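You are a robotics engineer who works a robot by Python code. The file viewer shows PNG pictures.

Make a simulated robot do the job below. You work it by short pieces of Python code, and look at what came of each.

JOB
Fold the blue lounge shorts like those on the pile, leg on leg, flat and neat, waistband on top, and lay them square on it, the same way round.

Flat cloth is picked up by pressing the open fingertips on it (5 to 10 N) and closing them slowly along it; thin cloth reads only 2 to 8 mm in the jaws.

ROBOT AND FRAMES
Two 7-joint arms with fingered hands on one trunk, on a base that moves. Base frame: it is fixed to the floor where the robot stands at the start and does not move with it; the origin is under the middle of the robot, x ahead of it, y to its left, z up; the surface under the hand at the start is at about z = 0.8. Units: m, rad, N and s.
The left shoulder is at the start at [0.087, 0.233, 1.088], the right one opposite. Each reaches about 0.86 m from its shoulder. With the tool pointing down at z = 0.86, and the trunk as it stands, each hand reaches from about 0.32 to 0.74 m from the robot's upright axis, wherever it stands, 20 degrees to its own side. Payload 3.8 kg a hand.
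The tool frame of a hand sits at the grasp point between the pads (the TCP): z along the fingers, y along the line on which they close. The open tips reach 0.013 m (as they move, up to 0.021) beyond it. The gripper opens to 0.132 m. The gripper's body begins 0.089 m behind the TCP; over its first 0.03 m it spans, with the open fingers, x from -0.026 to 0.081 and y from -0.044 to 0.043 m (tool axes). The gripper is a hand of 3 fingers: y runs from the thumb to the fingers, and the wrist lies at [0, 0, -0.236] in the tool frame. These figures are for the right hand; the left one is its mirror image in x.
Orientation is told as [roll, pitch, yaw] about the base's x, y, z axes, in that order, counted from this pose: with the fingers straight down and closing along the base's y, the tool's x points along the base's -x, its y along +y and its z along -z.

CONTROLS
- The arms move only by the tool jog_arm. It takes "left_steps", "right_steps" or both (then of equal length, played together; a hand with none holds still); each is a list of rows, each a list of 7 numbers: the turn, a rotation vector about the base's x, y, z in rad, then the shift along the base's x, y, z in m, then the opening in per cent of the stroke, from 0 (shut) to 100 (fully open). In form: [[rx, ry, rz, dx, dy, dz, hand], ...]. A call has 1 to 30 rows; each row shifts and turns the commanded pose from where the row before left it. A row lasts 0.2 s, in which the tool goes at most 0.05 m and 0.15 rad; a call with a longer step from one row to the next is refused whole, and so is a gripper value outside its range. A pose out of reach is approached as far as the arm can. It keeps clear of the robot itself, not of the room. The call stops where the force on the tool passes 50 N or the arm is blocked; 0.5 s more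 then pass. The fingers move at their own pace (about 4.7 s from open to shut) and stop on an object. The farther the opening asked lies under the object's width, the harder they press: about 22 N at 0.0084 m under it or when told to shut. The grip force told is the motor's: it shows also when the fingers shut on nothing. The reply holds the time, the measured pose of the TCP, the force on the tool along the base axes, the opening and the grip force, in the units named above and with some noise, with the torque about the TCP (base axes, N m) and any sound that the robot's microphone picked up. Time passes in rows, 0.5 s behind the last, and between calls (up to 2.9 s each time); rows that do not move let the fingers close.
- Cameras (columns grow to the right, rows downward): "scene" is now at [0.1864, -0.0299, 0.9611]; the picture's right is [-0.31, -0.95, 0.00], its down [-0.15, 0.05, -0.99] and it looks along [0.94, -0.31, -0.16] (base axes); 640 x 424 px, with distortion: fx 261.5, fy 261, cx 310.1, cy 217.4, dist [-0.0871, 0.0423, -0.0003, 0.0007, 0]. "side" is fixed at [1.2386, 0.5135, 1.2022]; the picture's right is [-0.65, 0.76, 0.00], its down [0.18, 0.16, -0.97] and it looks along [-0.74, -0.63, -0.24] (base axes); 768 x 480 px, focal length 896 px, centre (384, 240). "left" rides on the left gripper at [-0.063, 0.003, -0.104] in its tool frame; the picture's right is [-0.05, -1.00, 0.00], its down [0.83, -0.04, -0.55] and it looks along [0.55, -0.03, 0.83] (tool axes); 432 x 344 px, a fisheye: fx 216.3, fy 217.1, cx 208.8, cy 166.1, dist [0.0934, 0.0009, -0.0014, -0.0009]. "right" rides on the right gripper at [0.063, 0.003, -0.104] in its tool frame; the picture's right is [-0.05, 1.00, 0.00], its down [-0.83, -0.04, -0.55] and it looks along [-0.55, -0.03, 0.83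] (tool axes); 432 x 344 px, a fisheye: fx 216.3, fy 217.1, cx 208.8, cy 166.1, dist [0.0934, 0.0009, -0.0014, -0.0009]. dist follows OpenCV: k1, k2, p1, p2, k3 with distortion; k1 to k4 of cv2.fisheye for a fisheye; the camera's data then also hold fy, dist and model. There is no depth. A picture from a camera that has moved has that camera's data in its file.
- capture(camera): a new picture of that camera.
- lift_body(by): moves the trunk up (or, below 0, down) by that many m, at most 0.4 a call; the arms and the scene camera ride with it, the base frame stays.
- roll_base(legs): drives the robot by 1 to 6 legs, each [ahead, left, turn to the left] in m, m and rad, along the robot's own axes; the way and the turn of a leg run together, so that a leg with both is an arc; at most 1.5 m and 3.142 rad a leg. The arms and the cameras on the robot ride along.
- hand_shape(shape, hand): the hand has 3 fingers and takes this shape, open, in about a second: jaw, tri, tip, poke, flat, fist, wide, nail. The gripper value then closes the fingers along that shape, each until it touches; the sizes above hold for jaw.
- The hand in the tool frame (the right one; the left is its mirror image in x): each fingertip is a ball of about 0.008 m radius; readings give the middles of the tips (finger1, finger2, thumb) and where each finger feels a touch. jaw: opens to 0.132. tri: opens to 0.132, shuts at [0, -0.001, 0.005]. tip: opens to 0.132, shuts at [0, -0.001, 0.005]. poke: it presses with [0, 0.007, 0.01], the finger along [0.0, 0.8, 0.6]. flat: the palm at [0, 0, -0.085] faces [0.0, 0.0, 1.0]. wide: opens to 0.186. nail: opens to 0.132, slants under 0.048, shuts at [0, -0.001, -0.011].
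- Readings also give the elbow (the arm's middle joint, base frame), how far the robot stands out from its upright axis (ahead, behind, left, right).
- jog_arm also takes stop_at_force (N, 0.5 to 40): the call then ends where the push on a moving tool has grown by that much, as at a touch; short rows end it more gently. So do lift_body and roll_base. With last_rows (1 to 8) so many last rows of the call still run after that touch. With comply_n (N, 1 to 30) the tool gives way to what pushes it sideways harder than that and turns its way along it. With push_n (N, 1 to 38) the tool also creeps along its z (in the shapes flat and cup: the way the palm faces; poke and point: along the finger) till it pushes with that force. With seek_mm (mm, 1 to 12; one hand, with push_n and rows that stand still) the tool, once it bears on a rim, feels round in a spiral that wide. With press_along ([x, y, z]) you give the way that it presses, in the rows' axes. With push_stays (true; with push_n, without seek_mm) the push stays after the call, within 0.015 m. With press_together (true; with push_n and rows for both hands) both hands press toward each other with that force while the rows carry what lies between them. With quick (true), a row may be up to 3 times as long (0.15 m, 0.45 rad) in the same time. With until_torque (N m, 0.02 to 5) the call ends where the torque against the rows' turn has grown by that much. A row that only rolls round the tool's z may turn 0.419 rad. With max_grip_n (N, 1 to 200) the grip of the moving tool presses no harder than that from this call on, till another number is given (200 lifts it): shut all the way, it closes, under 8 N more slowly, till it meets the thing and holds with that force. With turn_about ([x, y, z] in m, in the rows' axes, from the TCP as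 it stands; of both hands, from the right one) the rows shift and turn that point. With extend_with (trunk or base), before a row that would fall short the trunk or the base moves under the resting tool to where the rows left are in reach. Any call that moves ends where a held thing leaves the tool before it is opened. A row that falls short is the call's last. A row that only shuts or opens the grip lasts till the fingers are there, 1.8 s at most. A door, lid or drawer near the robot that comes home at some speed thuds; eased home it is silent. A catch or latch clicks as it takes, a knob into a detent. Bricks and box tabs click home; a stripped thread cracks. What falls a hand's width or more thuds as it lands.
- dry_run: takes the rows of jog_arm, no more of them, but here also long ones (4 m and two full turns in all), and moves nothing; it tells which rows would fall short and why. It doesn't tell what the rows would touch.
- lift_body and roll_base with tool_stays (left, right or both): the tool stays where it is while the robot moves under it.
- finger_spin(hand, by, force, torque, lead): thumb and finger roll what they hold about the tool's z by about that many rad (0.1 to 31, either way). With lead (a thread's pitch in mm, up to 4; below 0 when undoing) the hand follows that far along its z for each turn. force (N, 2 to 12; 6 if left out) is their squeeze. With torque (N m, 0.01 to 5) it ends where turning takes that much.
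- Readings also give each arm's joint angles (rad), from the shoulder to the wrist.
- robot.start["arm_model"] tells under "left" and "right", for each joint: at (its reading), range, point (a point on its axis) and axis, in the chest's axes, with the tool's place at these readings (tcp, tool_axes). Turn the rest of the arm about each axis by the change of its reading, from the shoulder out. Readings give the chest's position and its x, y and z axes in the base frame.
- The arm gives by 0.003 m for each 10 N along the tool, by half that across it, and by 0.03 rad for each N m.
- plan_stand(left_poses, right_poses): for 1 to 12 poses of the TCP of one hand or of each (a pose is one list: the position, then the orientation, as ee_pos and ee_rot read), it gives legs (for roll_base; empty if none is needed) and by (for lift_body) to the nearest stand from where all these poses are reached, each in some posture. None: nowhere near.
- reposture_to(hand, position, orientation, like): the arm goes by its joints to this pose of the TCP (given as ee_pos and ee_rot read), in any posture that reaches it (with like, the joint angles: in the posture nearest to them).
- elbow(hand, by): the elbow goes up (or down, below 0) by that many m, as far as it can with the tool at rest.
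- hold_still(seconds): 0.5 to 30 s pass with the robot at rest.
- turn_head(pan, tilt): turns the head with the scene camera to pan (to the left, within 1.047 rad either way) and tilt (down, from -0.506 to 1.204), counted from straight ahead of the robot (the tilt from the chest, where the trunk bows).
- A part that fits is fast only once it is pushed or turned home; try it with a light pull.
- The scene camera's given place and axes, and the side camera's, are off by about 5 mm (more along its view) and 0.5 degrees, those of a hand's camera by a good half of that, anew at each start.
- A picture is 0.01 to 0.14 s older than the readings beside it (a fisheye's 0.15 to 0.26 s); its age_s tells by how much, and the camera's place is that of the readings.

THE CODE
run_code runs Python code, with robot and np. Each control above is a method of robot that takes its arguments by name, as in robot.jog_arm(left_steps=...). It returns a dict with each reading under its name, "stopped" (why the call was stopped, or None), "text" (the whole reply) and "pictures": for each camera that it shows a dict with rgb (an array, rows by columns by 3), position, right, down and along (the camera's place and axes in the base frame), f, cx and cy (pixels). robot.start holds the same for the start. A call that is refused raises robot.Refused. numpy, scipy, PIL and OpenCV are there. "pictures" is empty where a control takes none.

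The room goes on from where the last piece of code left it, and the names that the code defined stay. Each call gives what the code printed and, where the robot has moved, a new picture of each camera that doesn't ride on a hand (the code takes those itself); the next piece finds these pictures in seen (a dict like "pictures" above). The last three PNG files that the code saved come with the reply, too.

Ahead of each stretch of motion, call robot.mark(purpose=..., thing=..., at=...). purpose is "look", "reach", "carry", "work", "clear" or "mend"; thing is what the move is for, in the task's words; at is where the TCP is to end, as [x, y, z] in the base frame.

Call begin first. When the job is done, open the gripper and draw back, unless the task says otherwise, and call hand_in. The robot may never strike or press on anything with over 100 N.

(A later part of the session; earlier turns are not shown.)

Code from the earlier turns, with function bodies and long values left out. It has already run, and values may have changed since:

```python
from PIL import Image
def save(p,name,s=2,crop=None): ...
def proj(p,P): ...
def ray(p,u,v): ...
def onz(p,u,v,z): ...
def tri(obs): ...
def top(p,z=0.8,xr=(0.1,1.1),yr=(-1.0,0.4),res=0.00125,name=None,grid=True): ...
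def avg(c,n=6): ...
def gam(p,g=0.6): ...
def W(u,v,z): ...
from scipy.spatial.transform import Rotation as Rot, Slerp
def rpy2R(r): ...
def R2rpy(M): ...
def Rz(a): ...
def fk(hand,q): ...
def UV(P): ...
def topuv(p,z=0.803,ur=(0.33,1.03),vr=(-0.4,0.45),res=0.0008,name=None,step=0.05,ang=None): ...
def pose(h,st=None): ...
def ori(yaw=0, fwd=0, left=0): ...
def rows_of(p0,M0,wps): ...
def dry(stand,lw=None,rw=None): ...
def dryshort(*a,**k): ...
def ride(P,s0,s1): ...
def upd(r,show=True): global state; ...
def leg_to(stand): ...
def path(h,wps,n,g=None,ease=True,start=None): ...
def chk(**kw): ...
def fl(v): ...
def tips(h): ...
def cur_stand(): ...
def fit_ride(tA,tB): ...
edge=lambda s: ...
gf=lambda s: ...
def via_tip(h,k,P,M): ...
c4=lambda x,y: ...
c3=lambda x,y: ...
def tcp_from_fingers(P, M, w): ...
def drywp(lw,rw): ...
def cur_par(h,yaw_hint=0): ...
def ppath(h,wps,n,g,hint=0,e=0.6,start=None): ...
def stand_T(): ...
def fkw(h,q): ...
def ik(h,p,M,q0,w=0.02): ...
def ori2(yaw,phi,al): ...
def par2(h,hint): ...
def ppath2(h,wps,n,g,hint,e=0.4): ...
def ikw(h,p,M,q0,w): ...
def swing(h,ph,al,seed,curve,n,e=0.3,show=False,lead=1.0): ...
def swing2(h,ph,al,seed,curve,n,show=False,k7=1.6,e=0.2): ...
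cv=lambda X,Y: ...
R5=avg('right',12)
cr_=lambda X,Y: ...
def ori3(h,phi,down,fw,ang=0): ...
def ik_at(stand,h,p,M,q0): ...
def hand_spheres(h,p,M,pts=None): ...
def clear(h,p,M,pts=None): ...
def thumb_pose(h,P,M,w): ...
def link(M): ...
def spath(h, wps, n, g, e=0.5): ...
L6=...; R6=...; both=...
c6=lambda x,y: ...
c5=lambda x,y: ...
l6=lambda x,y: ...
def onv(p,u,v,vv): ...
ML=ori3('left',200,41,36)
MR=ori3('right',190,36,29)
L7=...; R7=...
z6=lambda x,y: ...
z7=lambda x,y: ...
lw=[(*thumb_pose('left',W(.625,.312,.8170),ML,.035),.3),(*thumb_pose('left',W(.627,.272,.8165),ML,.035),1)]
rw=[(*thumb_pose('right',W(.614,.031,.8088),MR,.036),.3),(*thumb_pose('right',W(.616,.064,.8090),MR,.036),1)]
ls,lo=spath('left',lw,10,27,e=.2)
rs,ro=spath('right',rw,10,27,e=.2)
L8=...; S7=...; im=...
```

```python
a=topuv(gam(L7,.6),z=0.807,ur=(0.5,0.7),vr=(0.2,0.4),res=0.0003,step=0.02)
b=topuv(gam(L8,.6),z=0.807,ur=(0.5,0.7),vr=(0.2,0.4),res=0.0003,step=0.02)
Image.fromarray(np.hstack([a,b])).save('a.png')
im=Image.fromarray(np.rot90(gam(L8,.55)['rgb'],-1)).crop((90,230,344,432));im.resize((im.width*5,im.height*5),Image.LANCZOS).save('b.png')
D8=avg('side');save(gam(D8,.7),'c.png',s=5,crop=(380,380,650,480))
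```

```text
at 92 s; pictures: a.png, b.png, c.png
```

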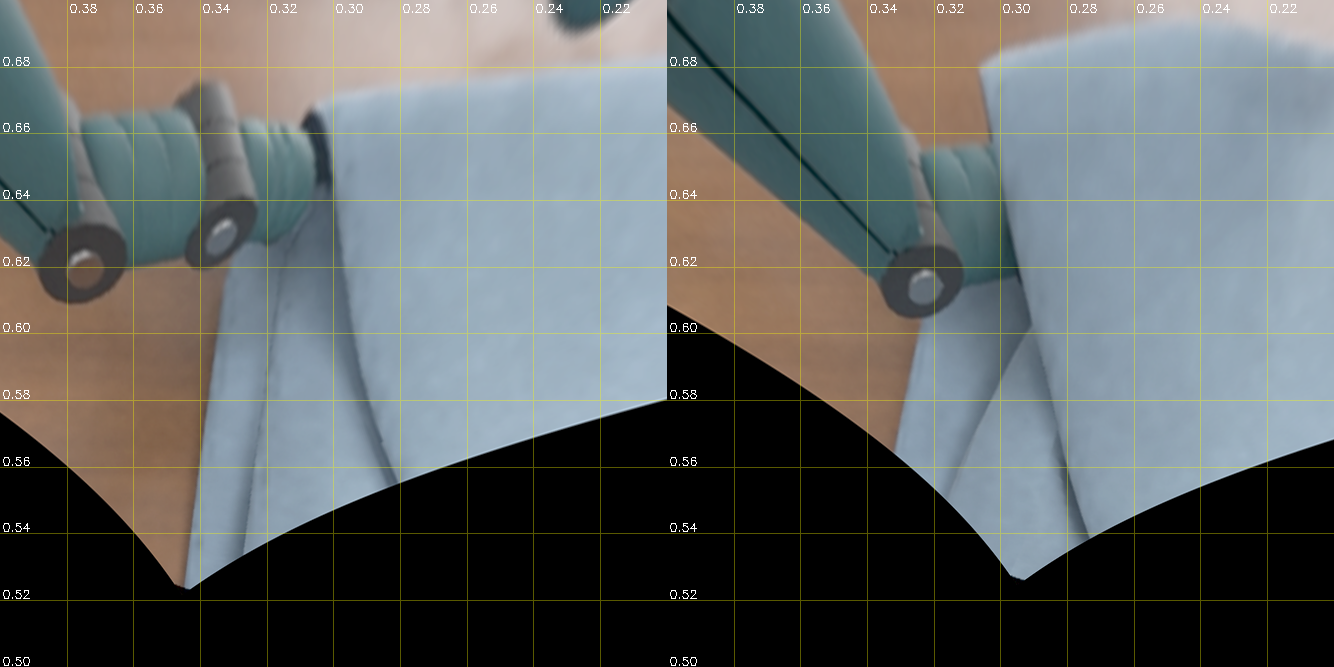

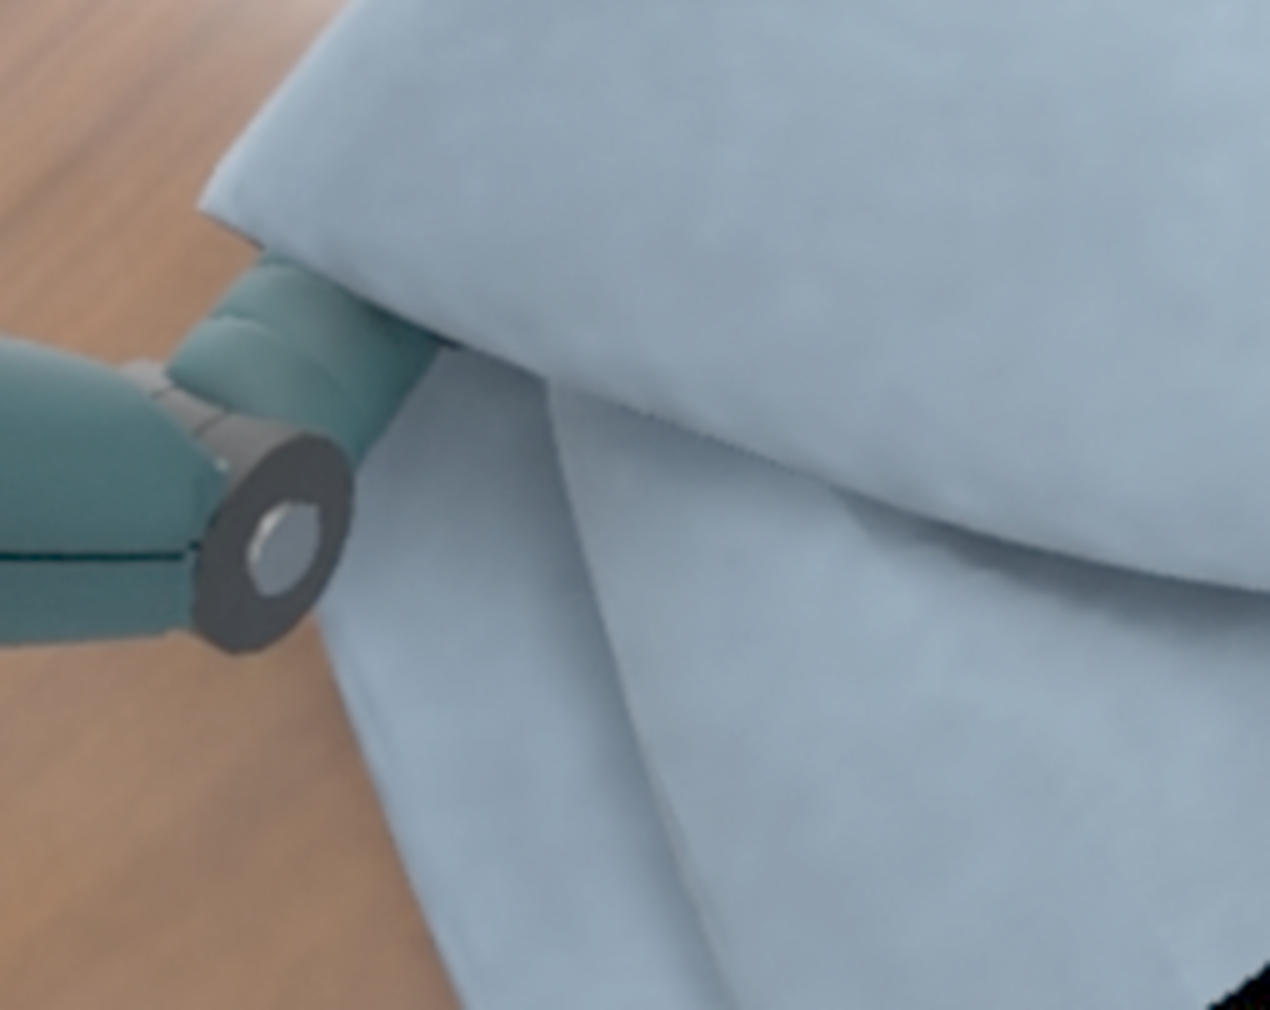

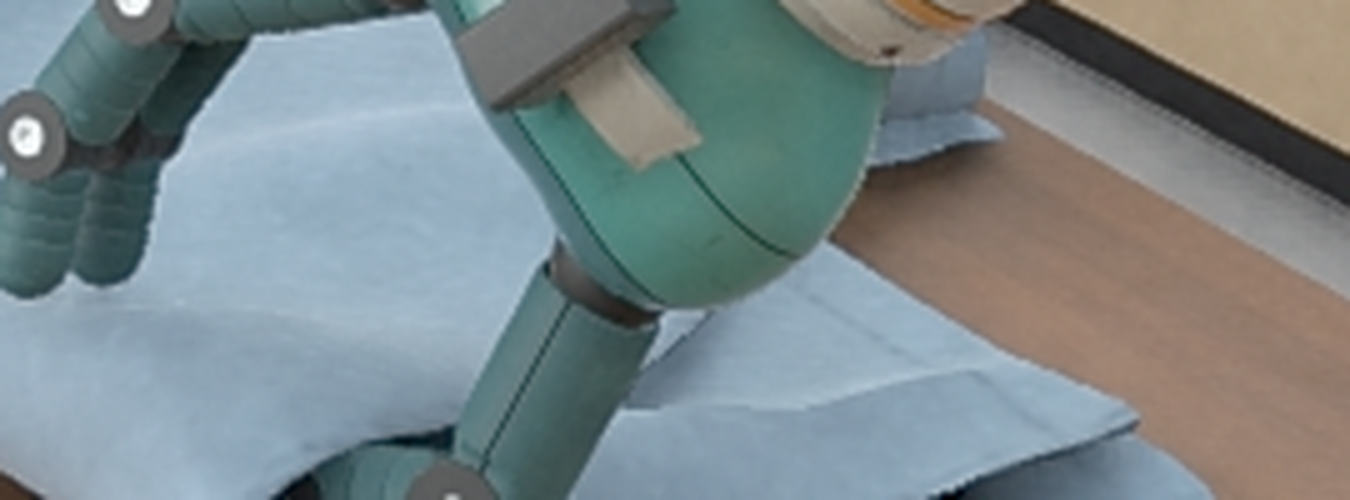

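```python
ML=ori3('left',192,41,36);MR=ori3('right',178,36,29)
lw=[(*thumb_pose('left',W(.632,.283,.8175),ori3('left',196,41,36),.035),.5),(*thumb_pose('left',W(.638,.290,.8185),ML,.035),1)]
rw=[(*thumb_pose('right',W(.631,.063,.8105),MR,.036),1)]
ls,lo=spath('left',lw,6,27,e=.2);rs,ro=spath('right',rw,6,27,e=.2)
if chk(left_steps=ls,right_steps=rs):
    robot.mark(purpose='mend',thing='blue lounge shorts: inner layer at the left end of the fold',at=fl(lw[-1][0]))
    r=upd(robot.jog_arm(left_steps=ls,right_steps=rs))
    print([l for l in r['text'].split('\n') if 'reach' in l or 'touch' in l])
    L9=avg('left',8);R9=avg('right',8);both(L9,R9,'a.png')
    print([UV(t) for t in tips('left')],[UV(t) for t in tips('right')])
    a=topuv(gam(L8,.6),z=0.807,ur=(0.5,0.7),vr=(0.2,0.4),res=0.0003,step=0.02)
    b=topuv(gam(L9,.6),z=0.807,ur=(0.5,0.7),vr=(0.2,0.4),res=0.0003,step=0.02)
    Image.fromarray(np.hstack([a,b])).save('b.png')
    S7=avg('scene',8);save(gam(S7,.7),'c.png',s=5,crop=(0,200,280,340))
```

```text
left_steps max step 0.005 0.025
right_steps max step 0.004 0.037
every row is in reach
stopped: None clock 93.4
left uvz [0.6416 0.2752 0.841 ] rpy [  48.2    9.1 -169.3] F [0.0, -0.7, 0.0] w 0.0347 gf 0.0
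right uvz [0.6378 0.0734 0.8354] rpy [ 53.8   1.6 -47.6] F [0.5, 1.4, 1.1] w 0.0347 gf 0.1
base [-0.0935  0.1222] -4.6
[]
[array([0.6396, 0.2506, 0.8549]), array([0.6606, 0.2601, 0.8586]), array([0.6381, 0.2905, 0.8185])] [array([0.6379, 0.0959, 0.8542]), array([0.6587, 0.0839, 0.8533]), array([0.6314, 0.0638, 0.8108])]
at 94 s; pictures: scene, side, a.png, b.png, c.png
```

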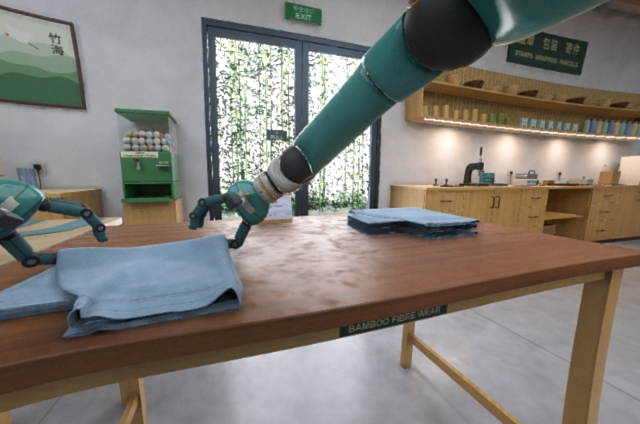

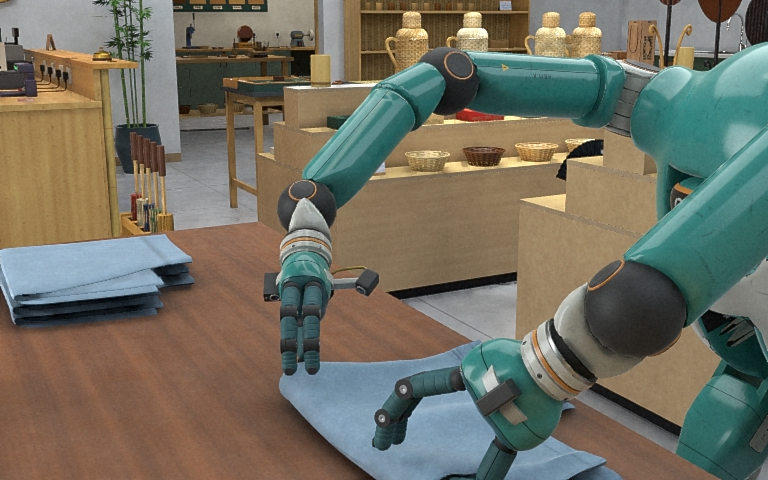

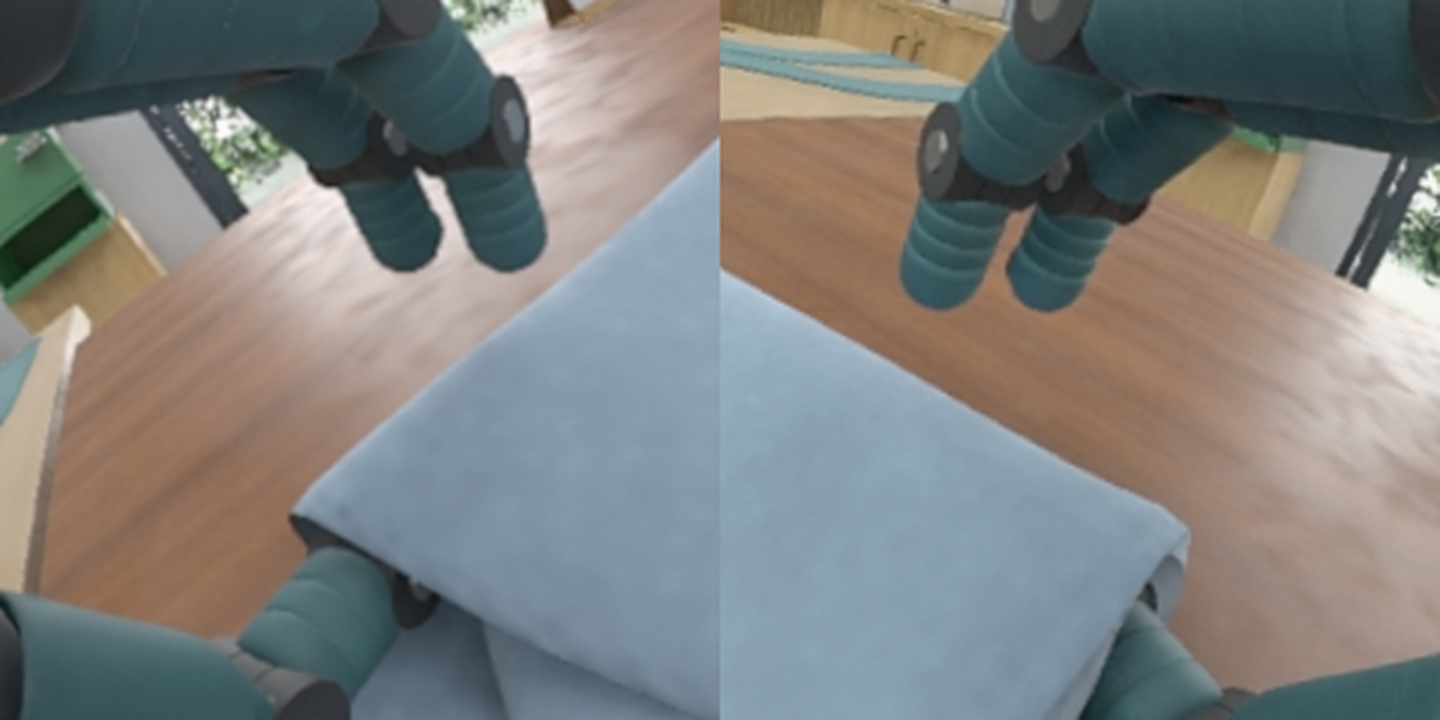

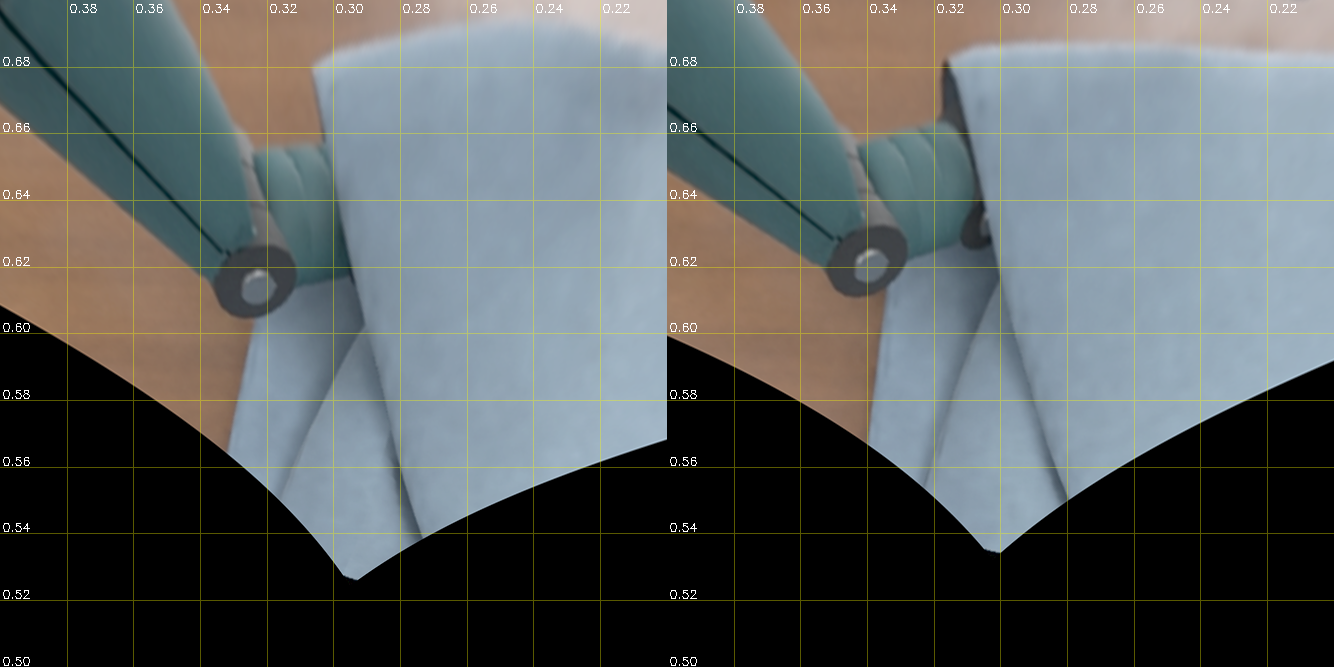

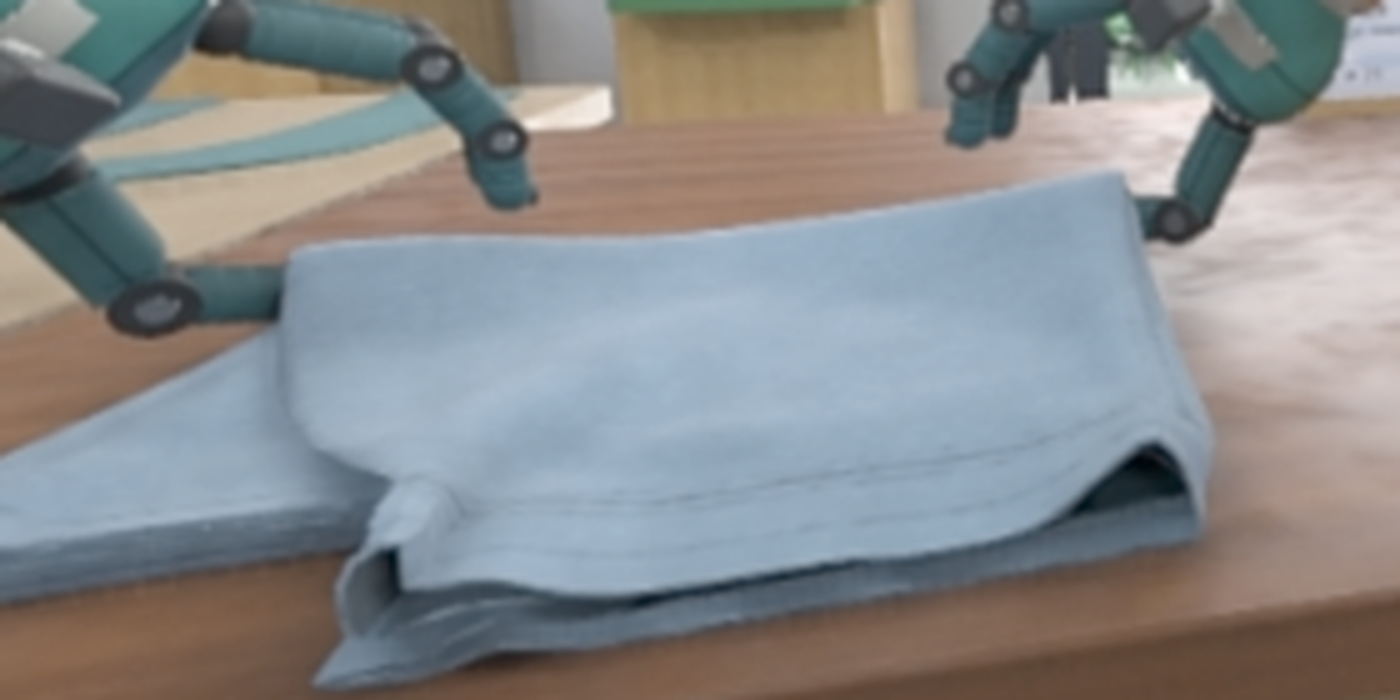

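```python
ML=ori3('left',192,46,37);MR=ori3('right',170,36,29)
M0l=pose('left')[1];M0r=pose('right')[1]
n=11;lo=[];ro=[]
for i in range(1,n+1):
    s=i/n;w=0.035*(1-s)+0.003*s;g=27*(1-s)
    sl=Slerp([0,1],Rot.from_matrix([M0l,ML]))(s).as_matrix();sr=Slerp([0,1],Rot.from_matrix([M0r,MR]))(s).as_matrix()
    lo.append((*thumb_pose('left',W(.638,.2905-.009*s,.8185+.002*s),sl,w),g))
    ro.append((*thumb_pose('right',W(.6314,.0638,.8108+.003*s),sr,w),g))
lo+=[lo[-1]]*2;ro+=[ro[-1]]*2
ls=rows_of(*pose('left'),lo);rs=rows_of(*pose('right'),ro)
if chk(left_steps=ls,right_steps=rs):
    robot.mark(purpose='reach',thing='blue lounge shorts: grip both ends of the fold',at=fl(lo[-1][0]))
    r=upd(robot.jog_arm(left_steps=ls,right_steps=rs,max_grip_n=20))
    print([l for l in r['text'].split('\n') if 'reach' in l or 'touch' in l])
    L9=avg('left',8);R9=avg('right',8);both(L9,R9,'a.png')
    print([UV(t) for t in tips('left')],[UV(t) for t in tips('right')],r['left_fingertips'],r['right_fingertips'])
    S7=avg('scene',8);save(gam(S7,.7),'c.png',s=5,crop=(0,200,280,340))
```

```text
left_steps max step 0.002 0.008
right_steps max step 0.002 0.013
every row is in reach
stopped: None clock 96.8
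left uvz [0.6396 0.2766 0.8305] rpy [  43.7    8.  -169. ] F [0.6, -1.2, 1.0] w 0.0053 gf 19.7
right uvz [0.6341 0.066  0.8236] rpy [ 53.7   8.  -52.2] F [1.1, 2.7, 2.1] w 0.0083 gf 20.0
base [-0.0935  0.1222] -4.6
[]
[array([0.633 , 0.2636, 0.8314]), array([0.654 , 0.2744, 0.8338]), array([0.6377, 0.2798, 0.8251])] [array([0.6306, 0.0808, 0.8306]), array([0.6488, 0.0658, 0.8266]), array([0.6318, 0.0641, 0.8157])] [[-0.0118, 0.0078, 0.0039], [0.0119, 0.0075, 0.0049], [-0.0009, -0.0063, 0.0013]] [[0.0121, 0.0103, 0.005], [-0.0117, 0.0086, 0.0038], [-0.0003, -0.0081, 0.0023]]
at 97 s; pictures: scene, side, a.png, c.png
```

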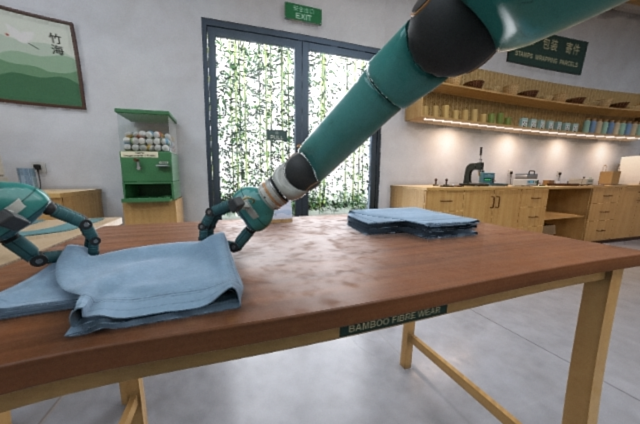

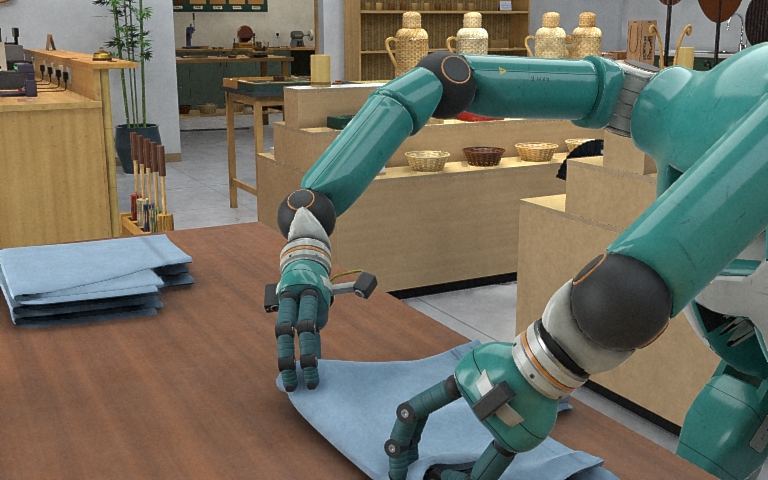

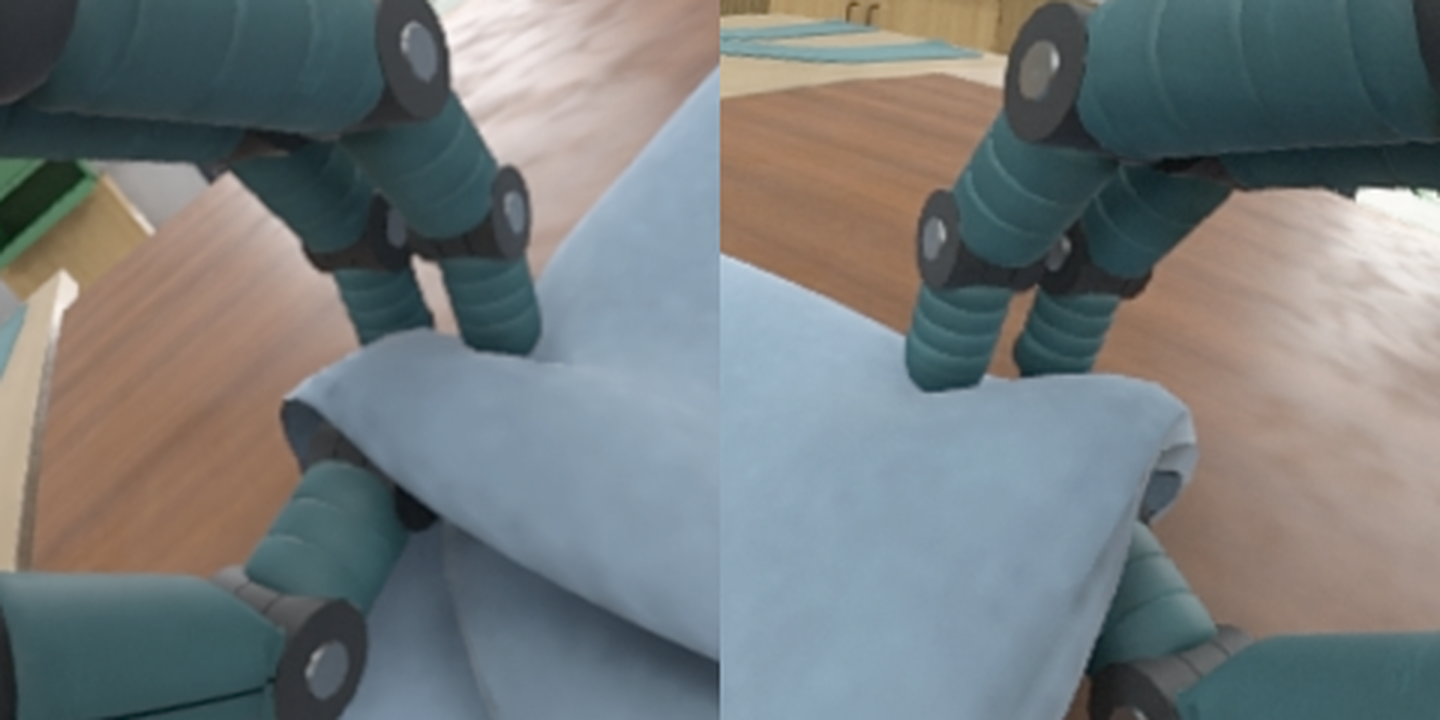

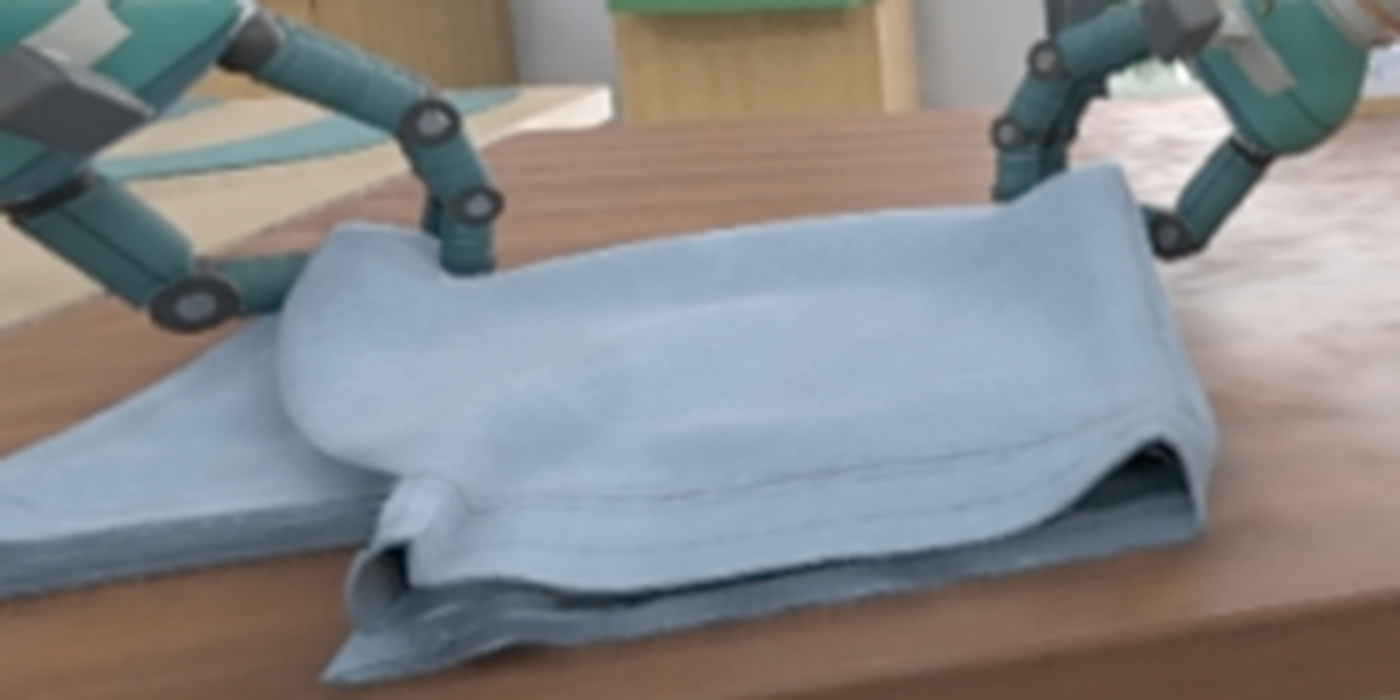

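```python
lw=[(W(.615,.279,.875),ori3('left',190,38,34),.45),(W(.575,.280,.935),ori3('left',188,28,30),1)]
rw=[(W(.610,.065,.868),ori3('right',175,32,28),.45),(W(.570,.064,.928),ori3('right',180,26,27),1)]
ls,lo=spath('left',lw,9,0);rs,ro=spath('right',rw,9,0)
if chk(left_steps=ls,right_steps=rs):
    robot.mark(purpose='carry',thing='folded blue lounge shorts to the pile',at=fl(W(.825,-.41,.872)))
    r=upd(robot.jog_arm(left_steps=ls,right_steps=rs,max_grip_n=200))
    L9=avg('left',6);R9=avg('right',6);both(L9,R9,'a.png',box=(40,100,344,432))
    S7=avg('scene',6);save(gam(S7,.7),'c.png',s=4,crop=(0,150,300,340))
```

```text
left_steps max step 0.017 0.045
right_steps max step 0.017 0.036
every row is in reach
stopped: None clock 99.3
left uvz [0.5748 0.2794 0.9348] rpy [  61.4    7.  -171.2] F [-0.2, -2.7, -0.3] w 0.0043 gf 22.0
right uvz [0.5708 0.0642 0.9286] rpy [ 64.    0.1 -44.7] F [1.6, 4.0, 1.0] w 0.0073 gf 21.9
base [-0.0935  0.1222] -4.6
at 100 s; pictures: scene, side, a.png, c.png
```

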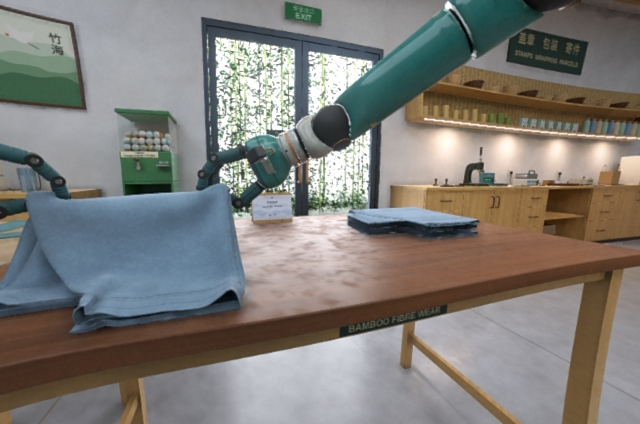

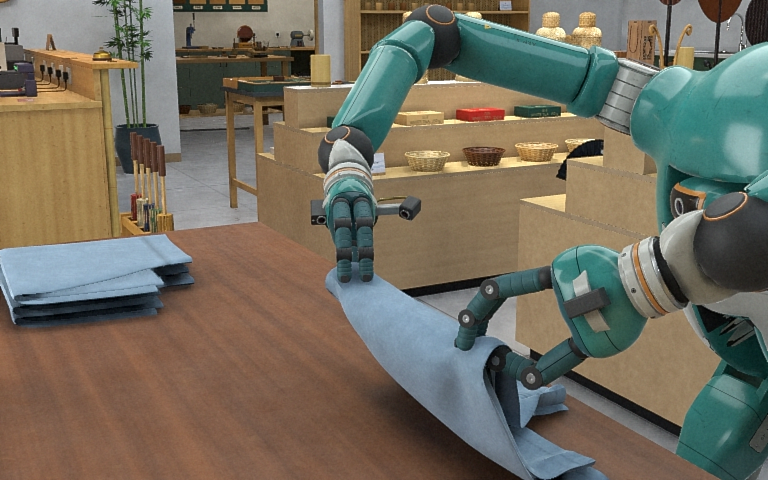

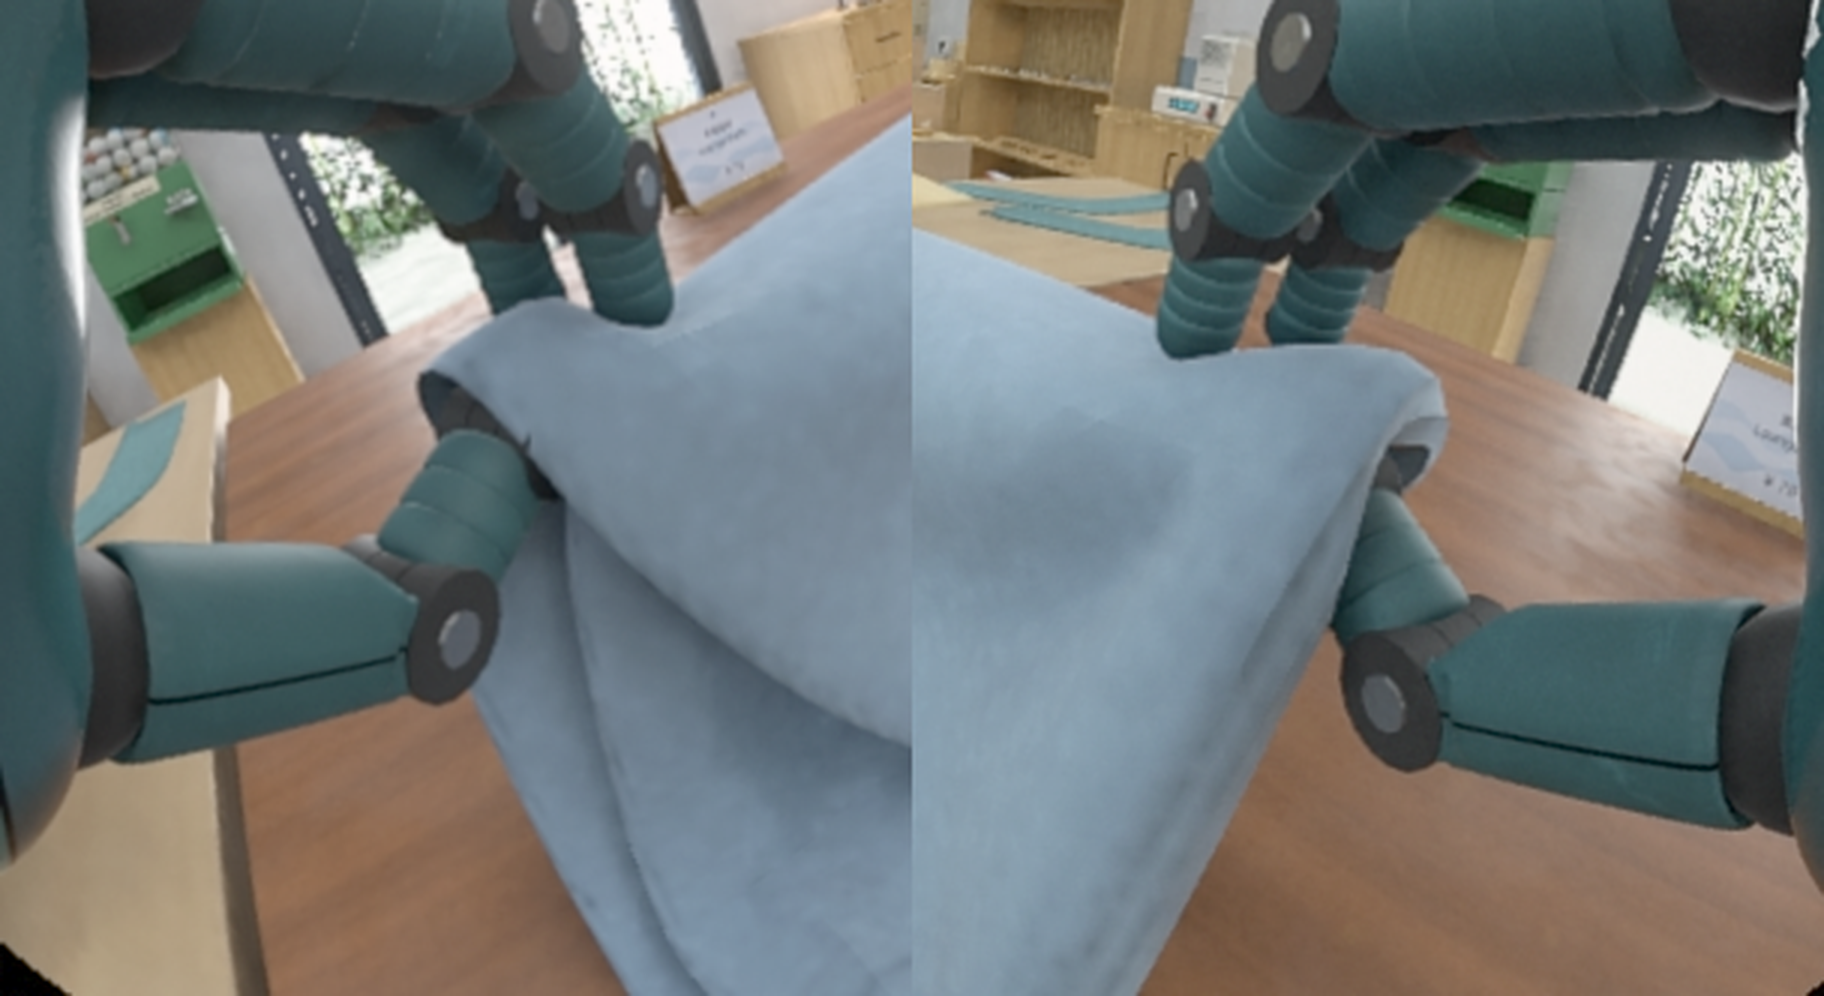

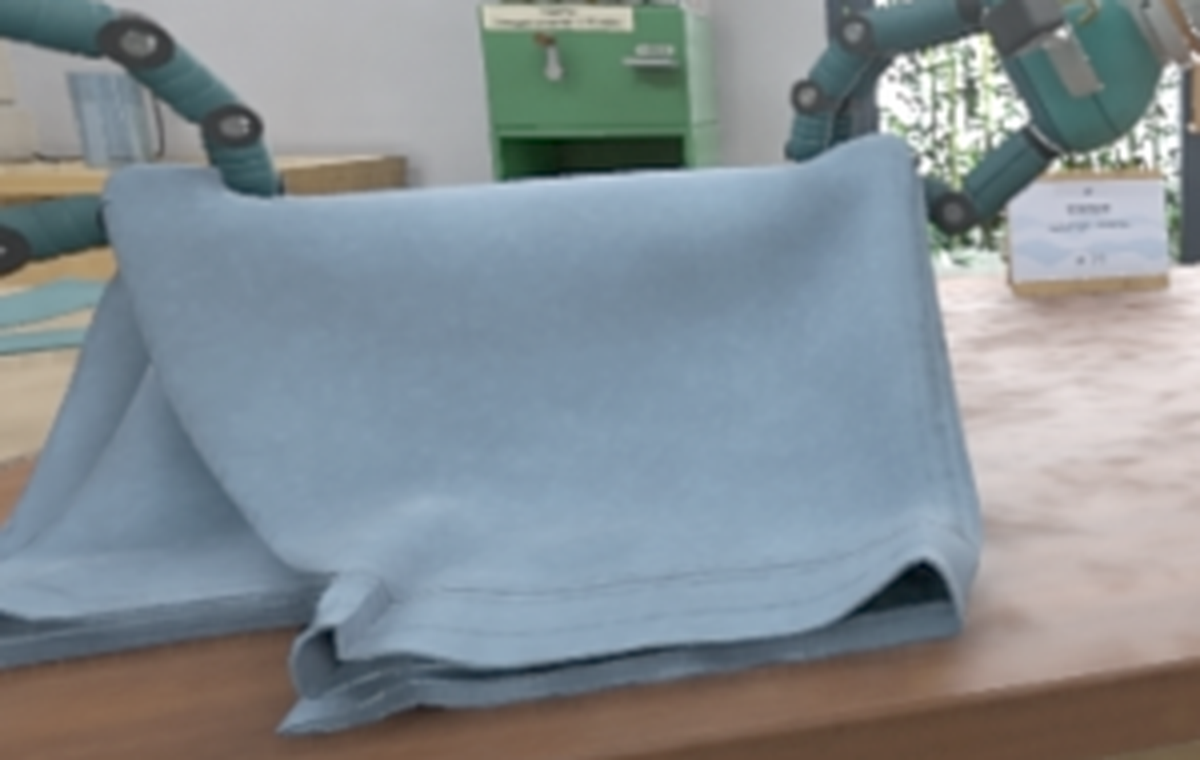

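```python
def RF(x,y,z,s=None):
    s=cur_stand() if s is None else s
    d=Rz(np.radians(s[2]))@[x,y,0];return W(s[0]+d[0],s[1]+d[1],z)
hd=cur_stand()[2];sep=0.1055
def hands(x,z,ph,d,f,t,y=0,ang=None):
    a=hd if ang is None else ang
    return (RF(x,y+sep,z+.003),ori3('left',ph+4,d,f,a),t),(RF(x,y-sep,z-.003),ori3('right',ph-4,d,f,a),t)
for x0,d,f in [(0.40,15,25),(0.42,10,25),(0.44,20,20),(0.40,5,15)]:
    w1=((W(.50,.276,1.02),ori3('left',186,22,27),.35),(W(.495,.065,1.014),ori3('right',180,21,26),.35))
    w2=((W(.44,.255,1.10),ori3('left',185,d,f,-2),.65),(W(.43,.044,1.094),ori3('right',178,d,f,-2),.65))
    w3=hands(x0,1.125,182,d,f,1)
    ls,lo=spath('left',[w1[0],w2[0],w3[0]],15,0);rs,ro=spath('right',[w1[1],w2[1],w3[1]],15,0)
    print(x0,d,f);ok=chk(left_steps=ls,right_steps=rs)
    ex=[hands(x0+.07,1.07,182,d,f,0),hands(.57,.97,182,18,25,0),hands(.66,.873,182,24,28,0)]
    print('   then',drywp(lo+[(e[0][0],e[0][1],0) for e in ex],ro+[(e[1][0],e[1][1],0) for e in ex]))
```

```text
0.4 15 25
left_steps max step 0.03 0.047
right_steps max step 0.031 0.04
left hand would fall short: row 8, 9, 10, 11, 12, 13, 14, 15 (row 8: joint 3, 5 at its end (1 is at the shoulder); short by 0.032 m and 0.035 rad; another posture of the arm reaches the last pose; with extend_with the robot looks for a place from which the rows are in reach) | right hand would fall short: row 12, 13, 14, 15 (row 12: joint 1, 5 at its end (1 is at the shoulder); short by 0.005 m and 0.0 rad; another posture of the arm reaches the last pose; with extend_with the robot looks for a place from which the rows are in reach)
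   then left hand would fall short: row 8, 9, 10, 11, 12, 13, 14, 15, 16 (row 8: joint 3, 5 at its end (1 is at the shoulder); short by 0.032 m and 0.035 rad; another posture of the arm reaches the last pose; with extend_with the robot lo | right hand would fall short: row 12, 13, 14, 15, 16 (row 12: joint 1, 5 at its end (1 is at the shoulder); short by 0.005 m and 0.0 rad; another posture of the arm reaches the last pose; with extend_with the robot looks for a plac
0.42 10 25
left_steps max step 0.03 0.079
right_steps max step 0.031 0.072
left hand would fall short: row 10, 11, 12, 13, 14 (row 10: joint 1, 3, 5 at its end (1 is at the shoulder); short by 0.02 m and 0.017 rad; another posture of the arm reaches the last pose; with extend_with the robot looks for a place from which the rows are in reach) | right hand would fall short: row 14, 15 (row 14: joint 1, 5 at its end (1 is at the shoulder); short by 0.017 m and 0.0 rad; another posture of the arm reaches the last pose; with extend_with the robot looks for a place from which the rows are in reach)
   then left hand would fall short: row 10, 11, 12, 13, 14, 15 (row 10: joint 1, 3, 5 at its end (1 is at the shoulder); short by 0.02 m and 0.017 rad; another posture of the arm reaches the last pose; with extend_with the robot looks for | right hand would fall short: row 14, 15 (row 14: joint 1, 5 at its end (1 is at the shoulder); short by 0.017 m and 0.0 rad; another posture of the arm reaches the last pose; with extend_with the robot looks for a place from which
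0.44 20 20
left_steps max step 0.03 0.055
right_steps max step 0.031 0.025
left hand would fall short: row 7, 8, 9, 10, 11, 12, 14 (row 7: joint 3, 5 at its end (1 is at the shoulder); short by 0.021 m and 0.035 rad; another posture of the arm reaches the last pose; with extend_with the robot looks for a place from which the rows are in reach) | right hand would fall short: row 12, 13, 14, 15 (row 12: joint 1, 5 at its end (1 is at the shoulder); short by 0.014 m and 0.017 rad; another posture of the arm reaches the last pose; with extend_with the robot looks for a place from which the rows are in reach)
   then left hand would fall short: row 7, 8, 9, 10, 11, 12, 13, 14, 15, 16 (row 7: joint 3, 5 at its end (1 is at the shoulder); short by 0.021 m and 0.035 rad; another posture of the arm reaches the last pose; with extend_with the robot | right hand would fall short: row 12, 13, 14, 15, 16 (row 12: joint 1, 5 at its end (1 is at the shoulder); short by 0.014 m and 0.017 rad; another posture of the arm reaches the last pose; with extend_with the robot looks for a pl
0.4 5 15
left_steps max step 0.03 0.142
right_steps max step 0.031 0.121
left hand would fall short: row 13, 14 (row 13: joint 1, 5 at its end (1 is at the shoulder); short by 0.01 m and 0.0 rad; another posture of the arm reaches the last pose; with extend_with the robot looks for a place from which the rows are in reach)
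   then left hand would fall short: row 13, 14 (row 13: joint 1, 5 at its end (1 is at the shoulder); short by 0.01 m and 0.0 rad; another posture of the arm reaches the last pose; with extend_with the robot looks for a place from which t
at 100 s; pictures: scene, side
```

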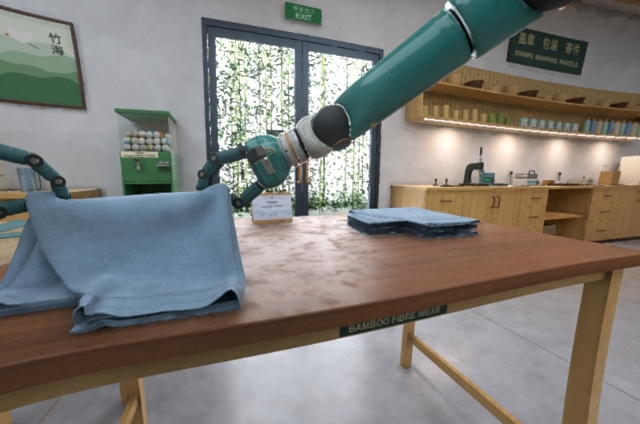

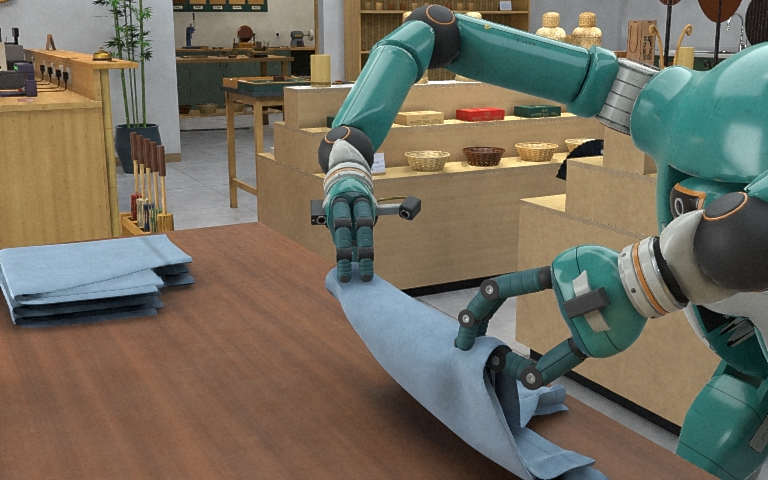

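```python
S=avg('side');C=avg('scene');Lp=avg('left',3);Rp=avg('right',3)
save(S,'side.png',1.6);save(C,'scene.png',2);both(Lp,Rp,'hands.png')
```

```text
at 100 s; pictures: side.png, scene.png, hands.png
```

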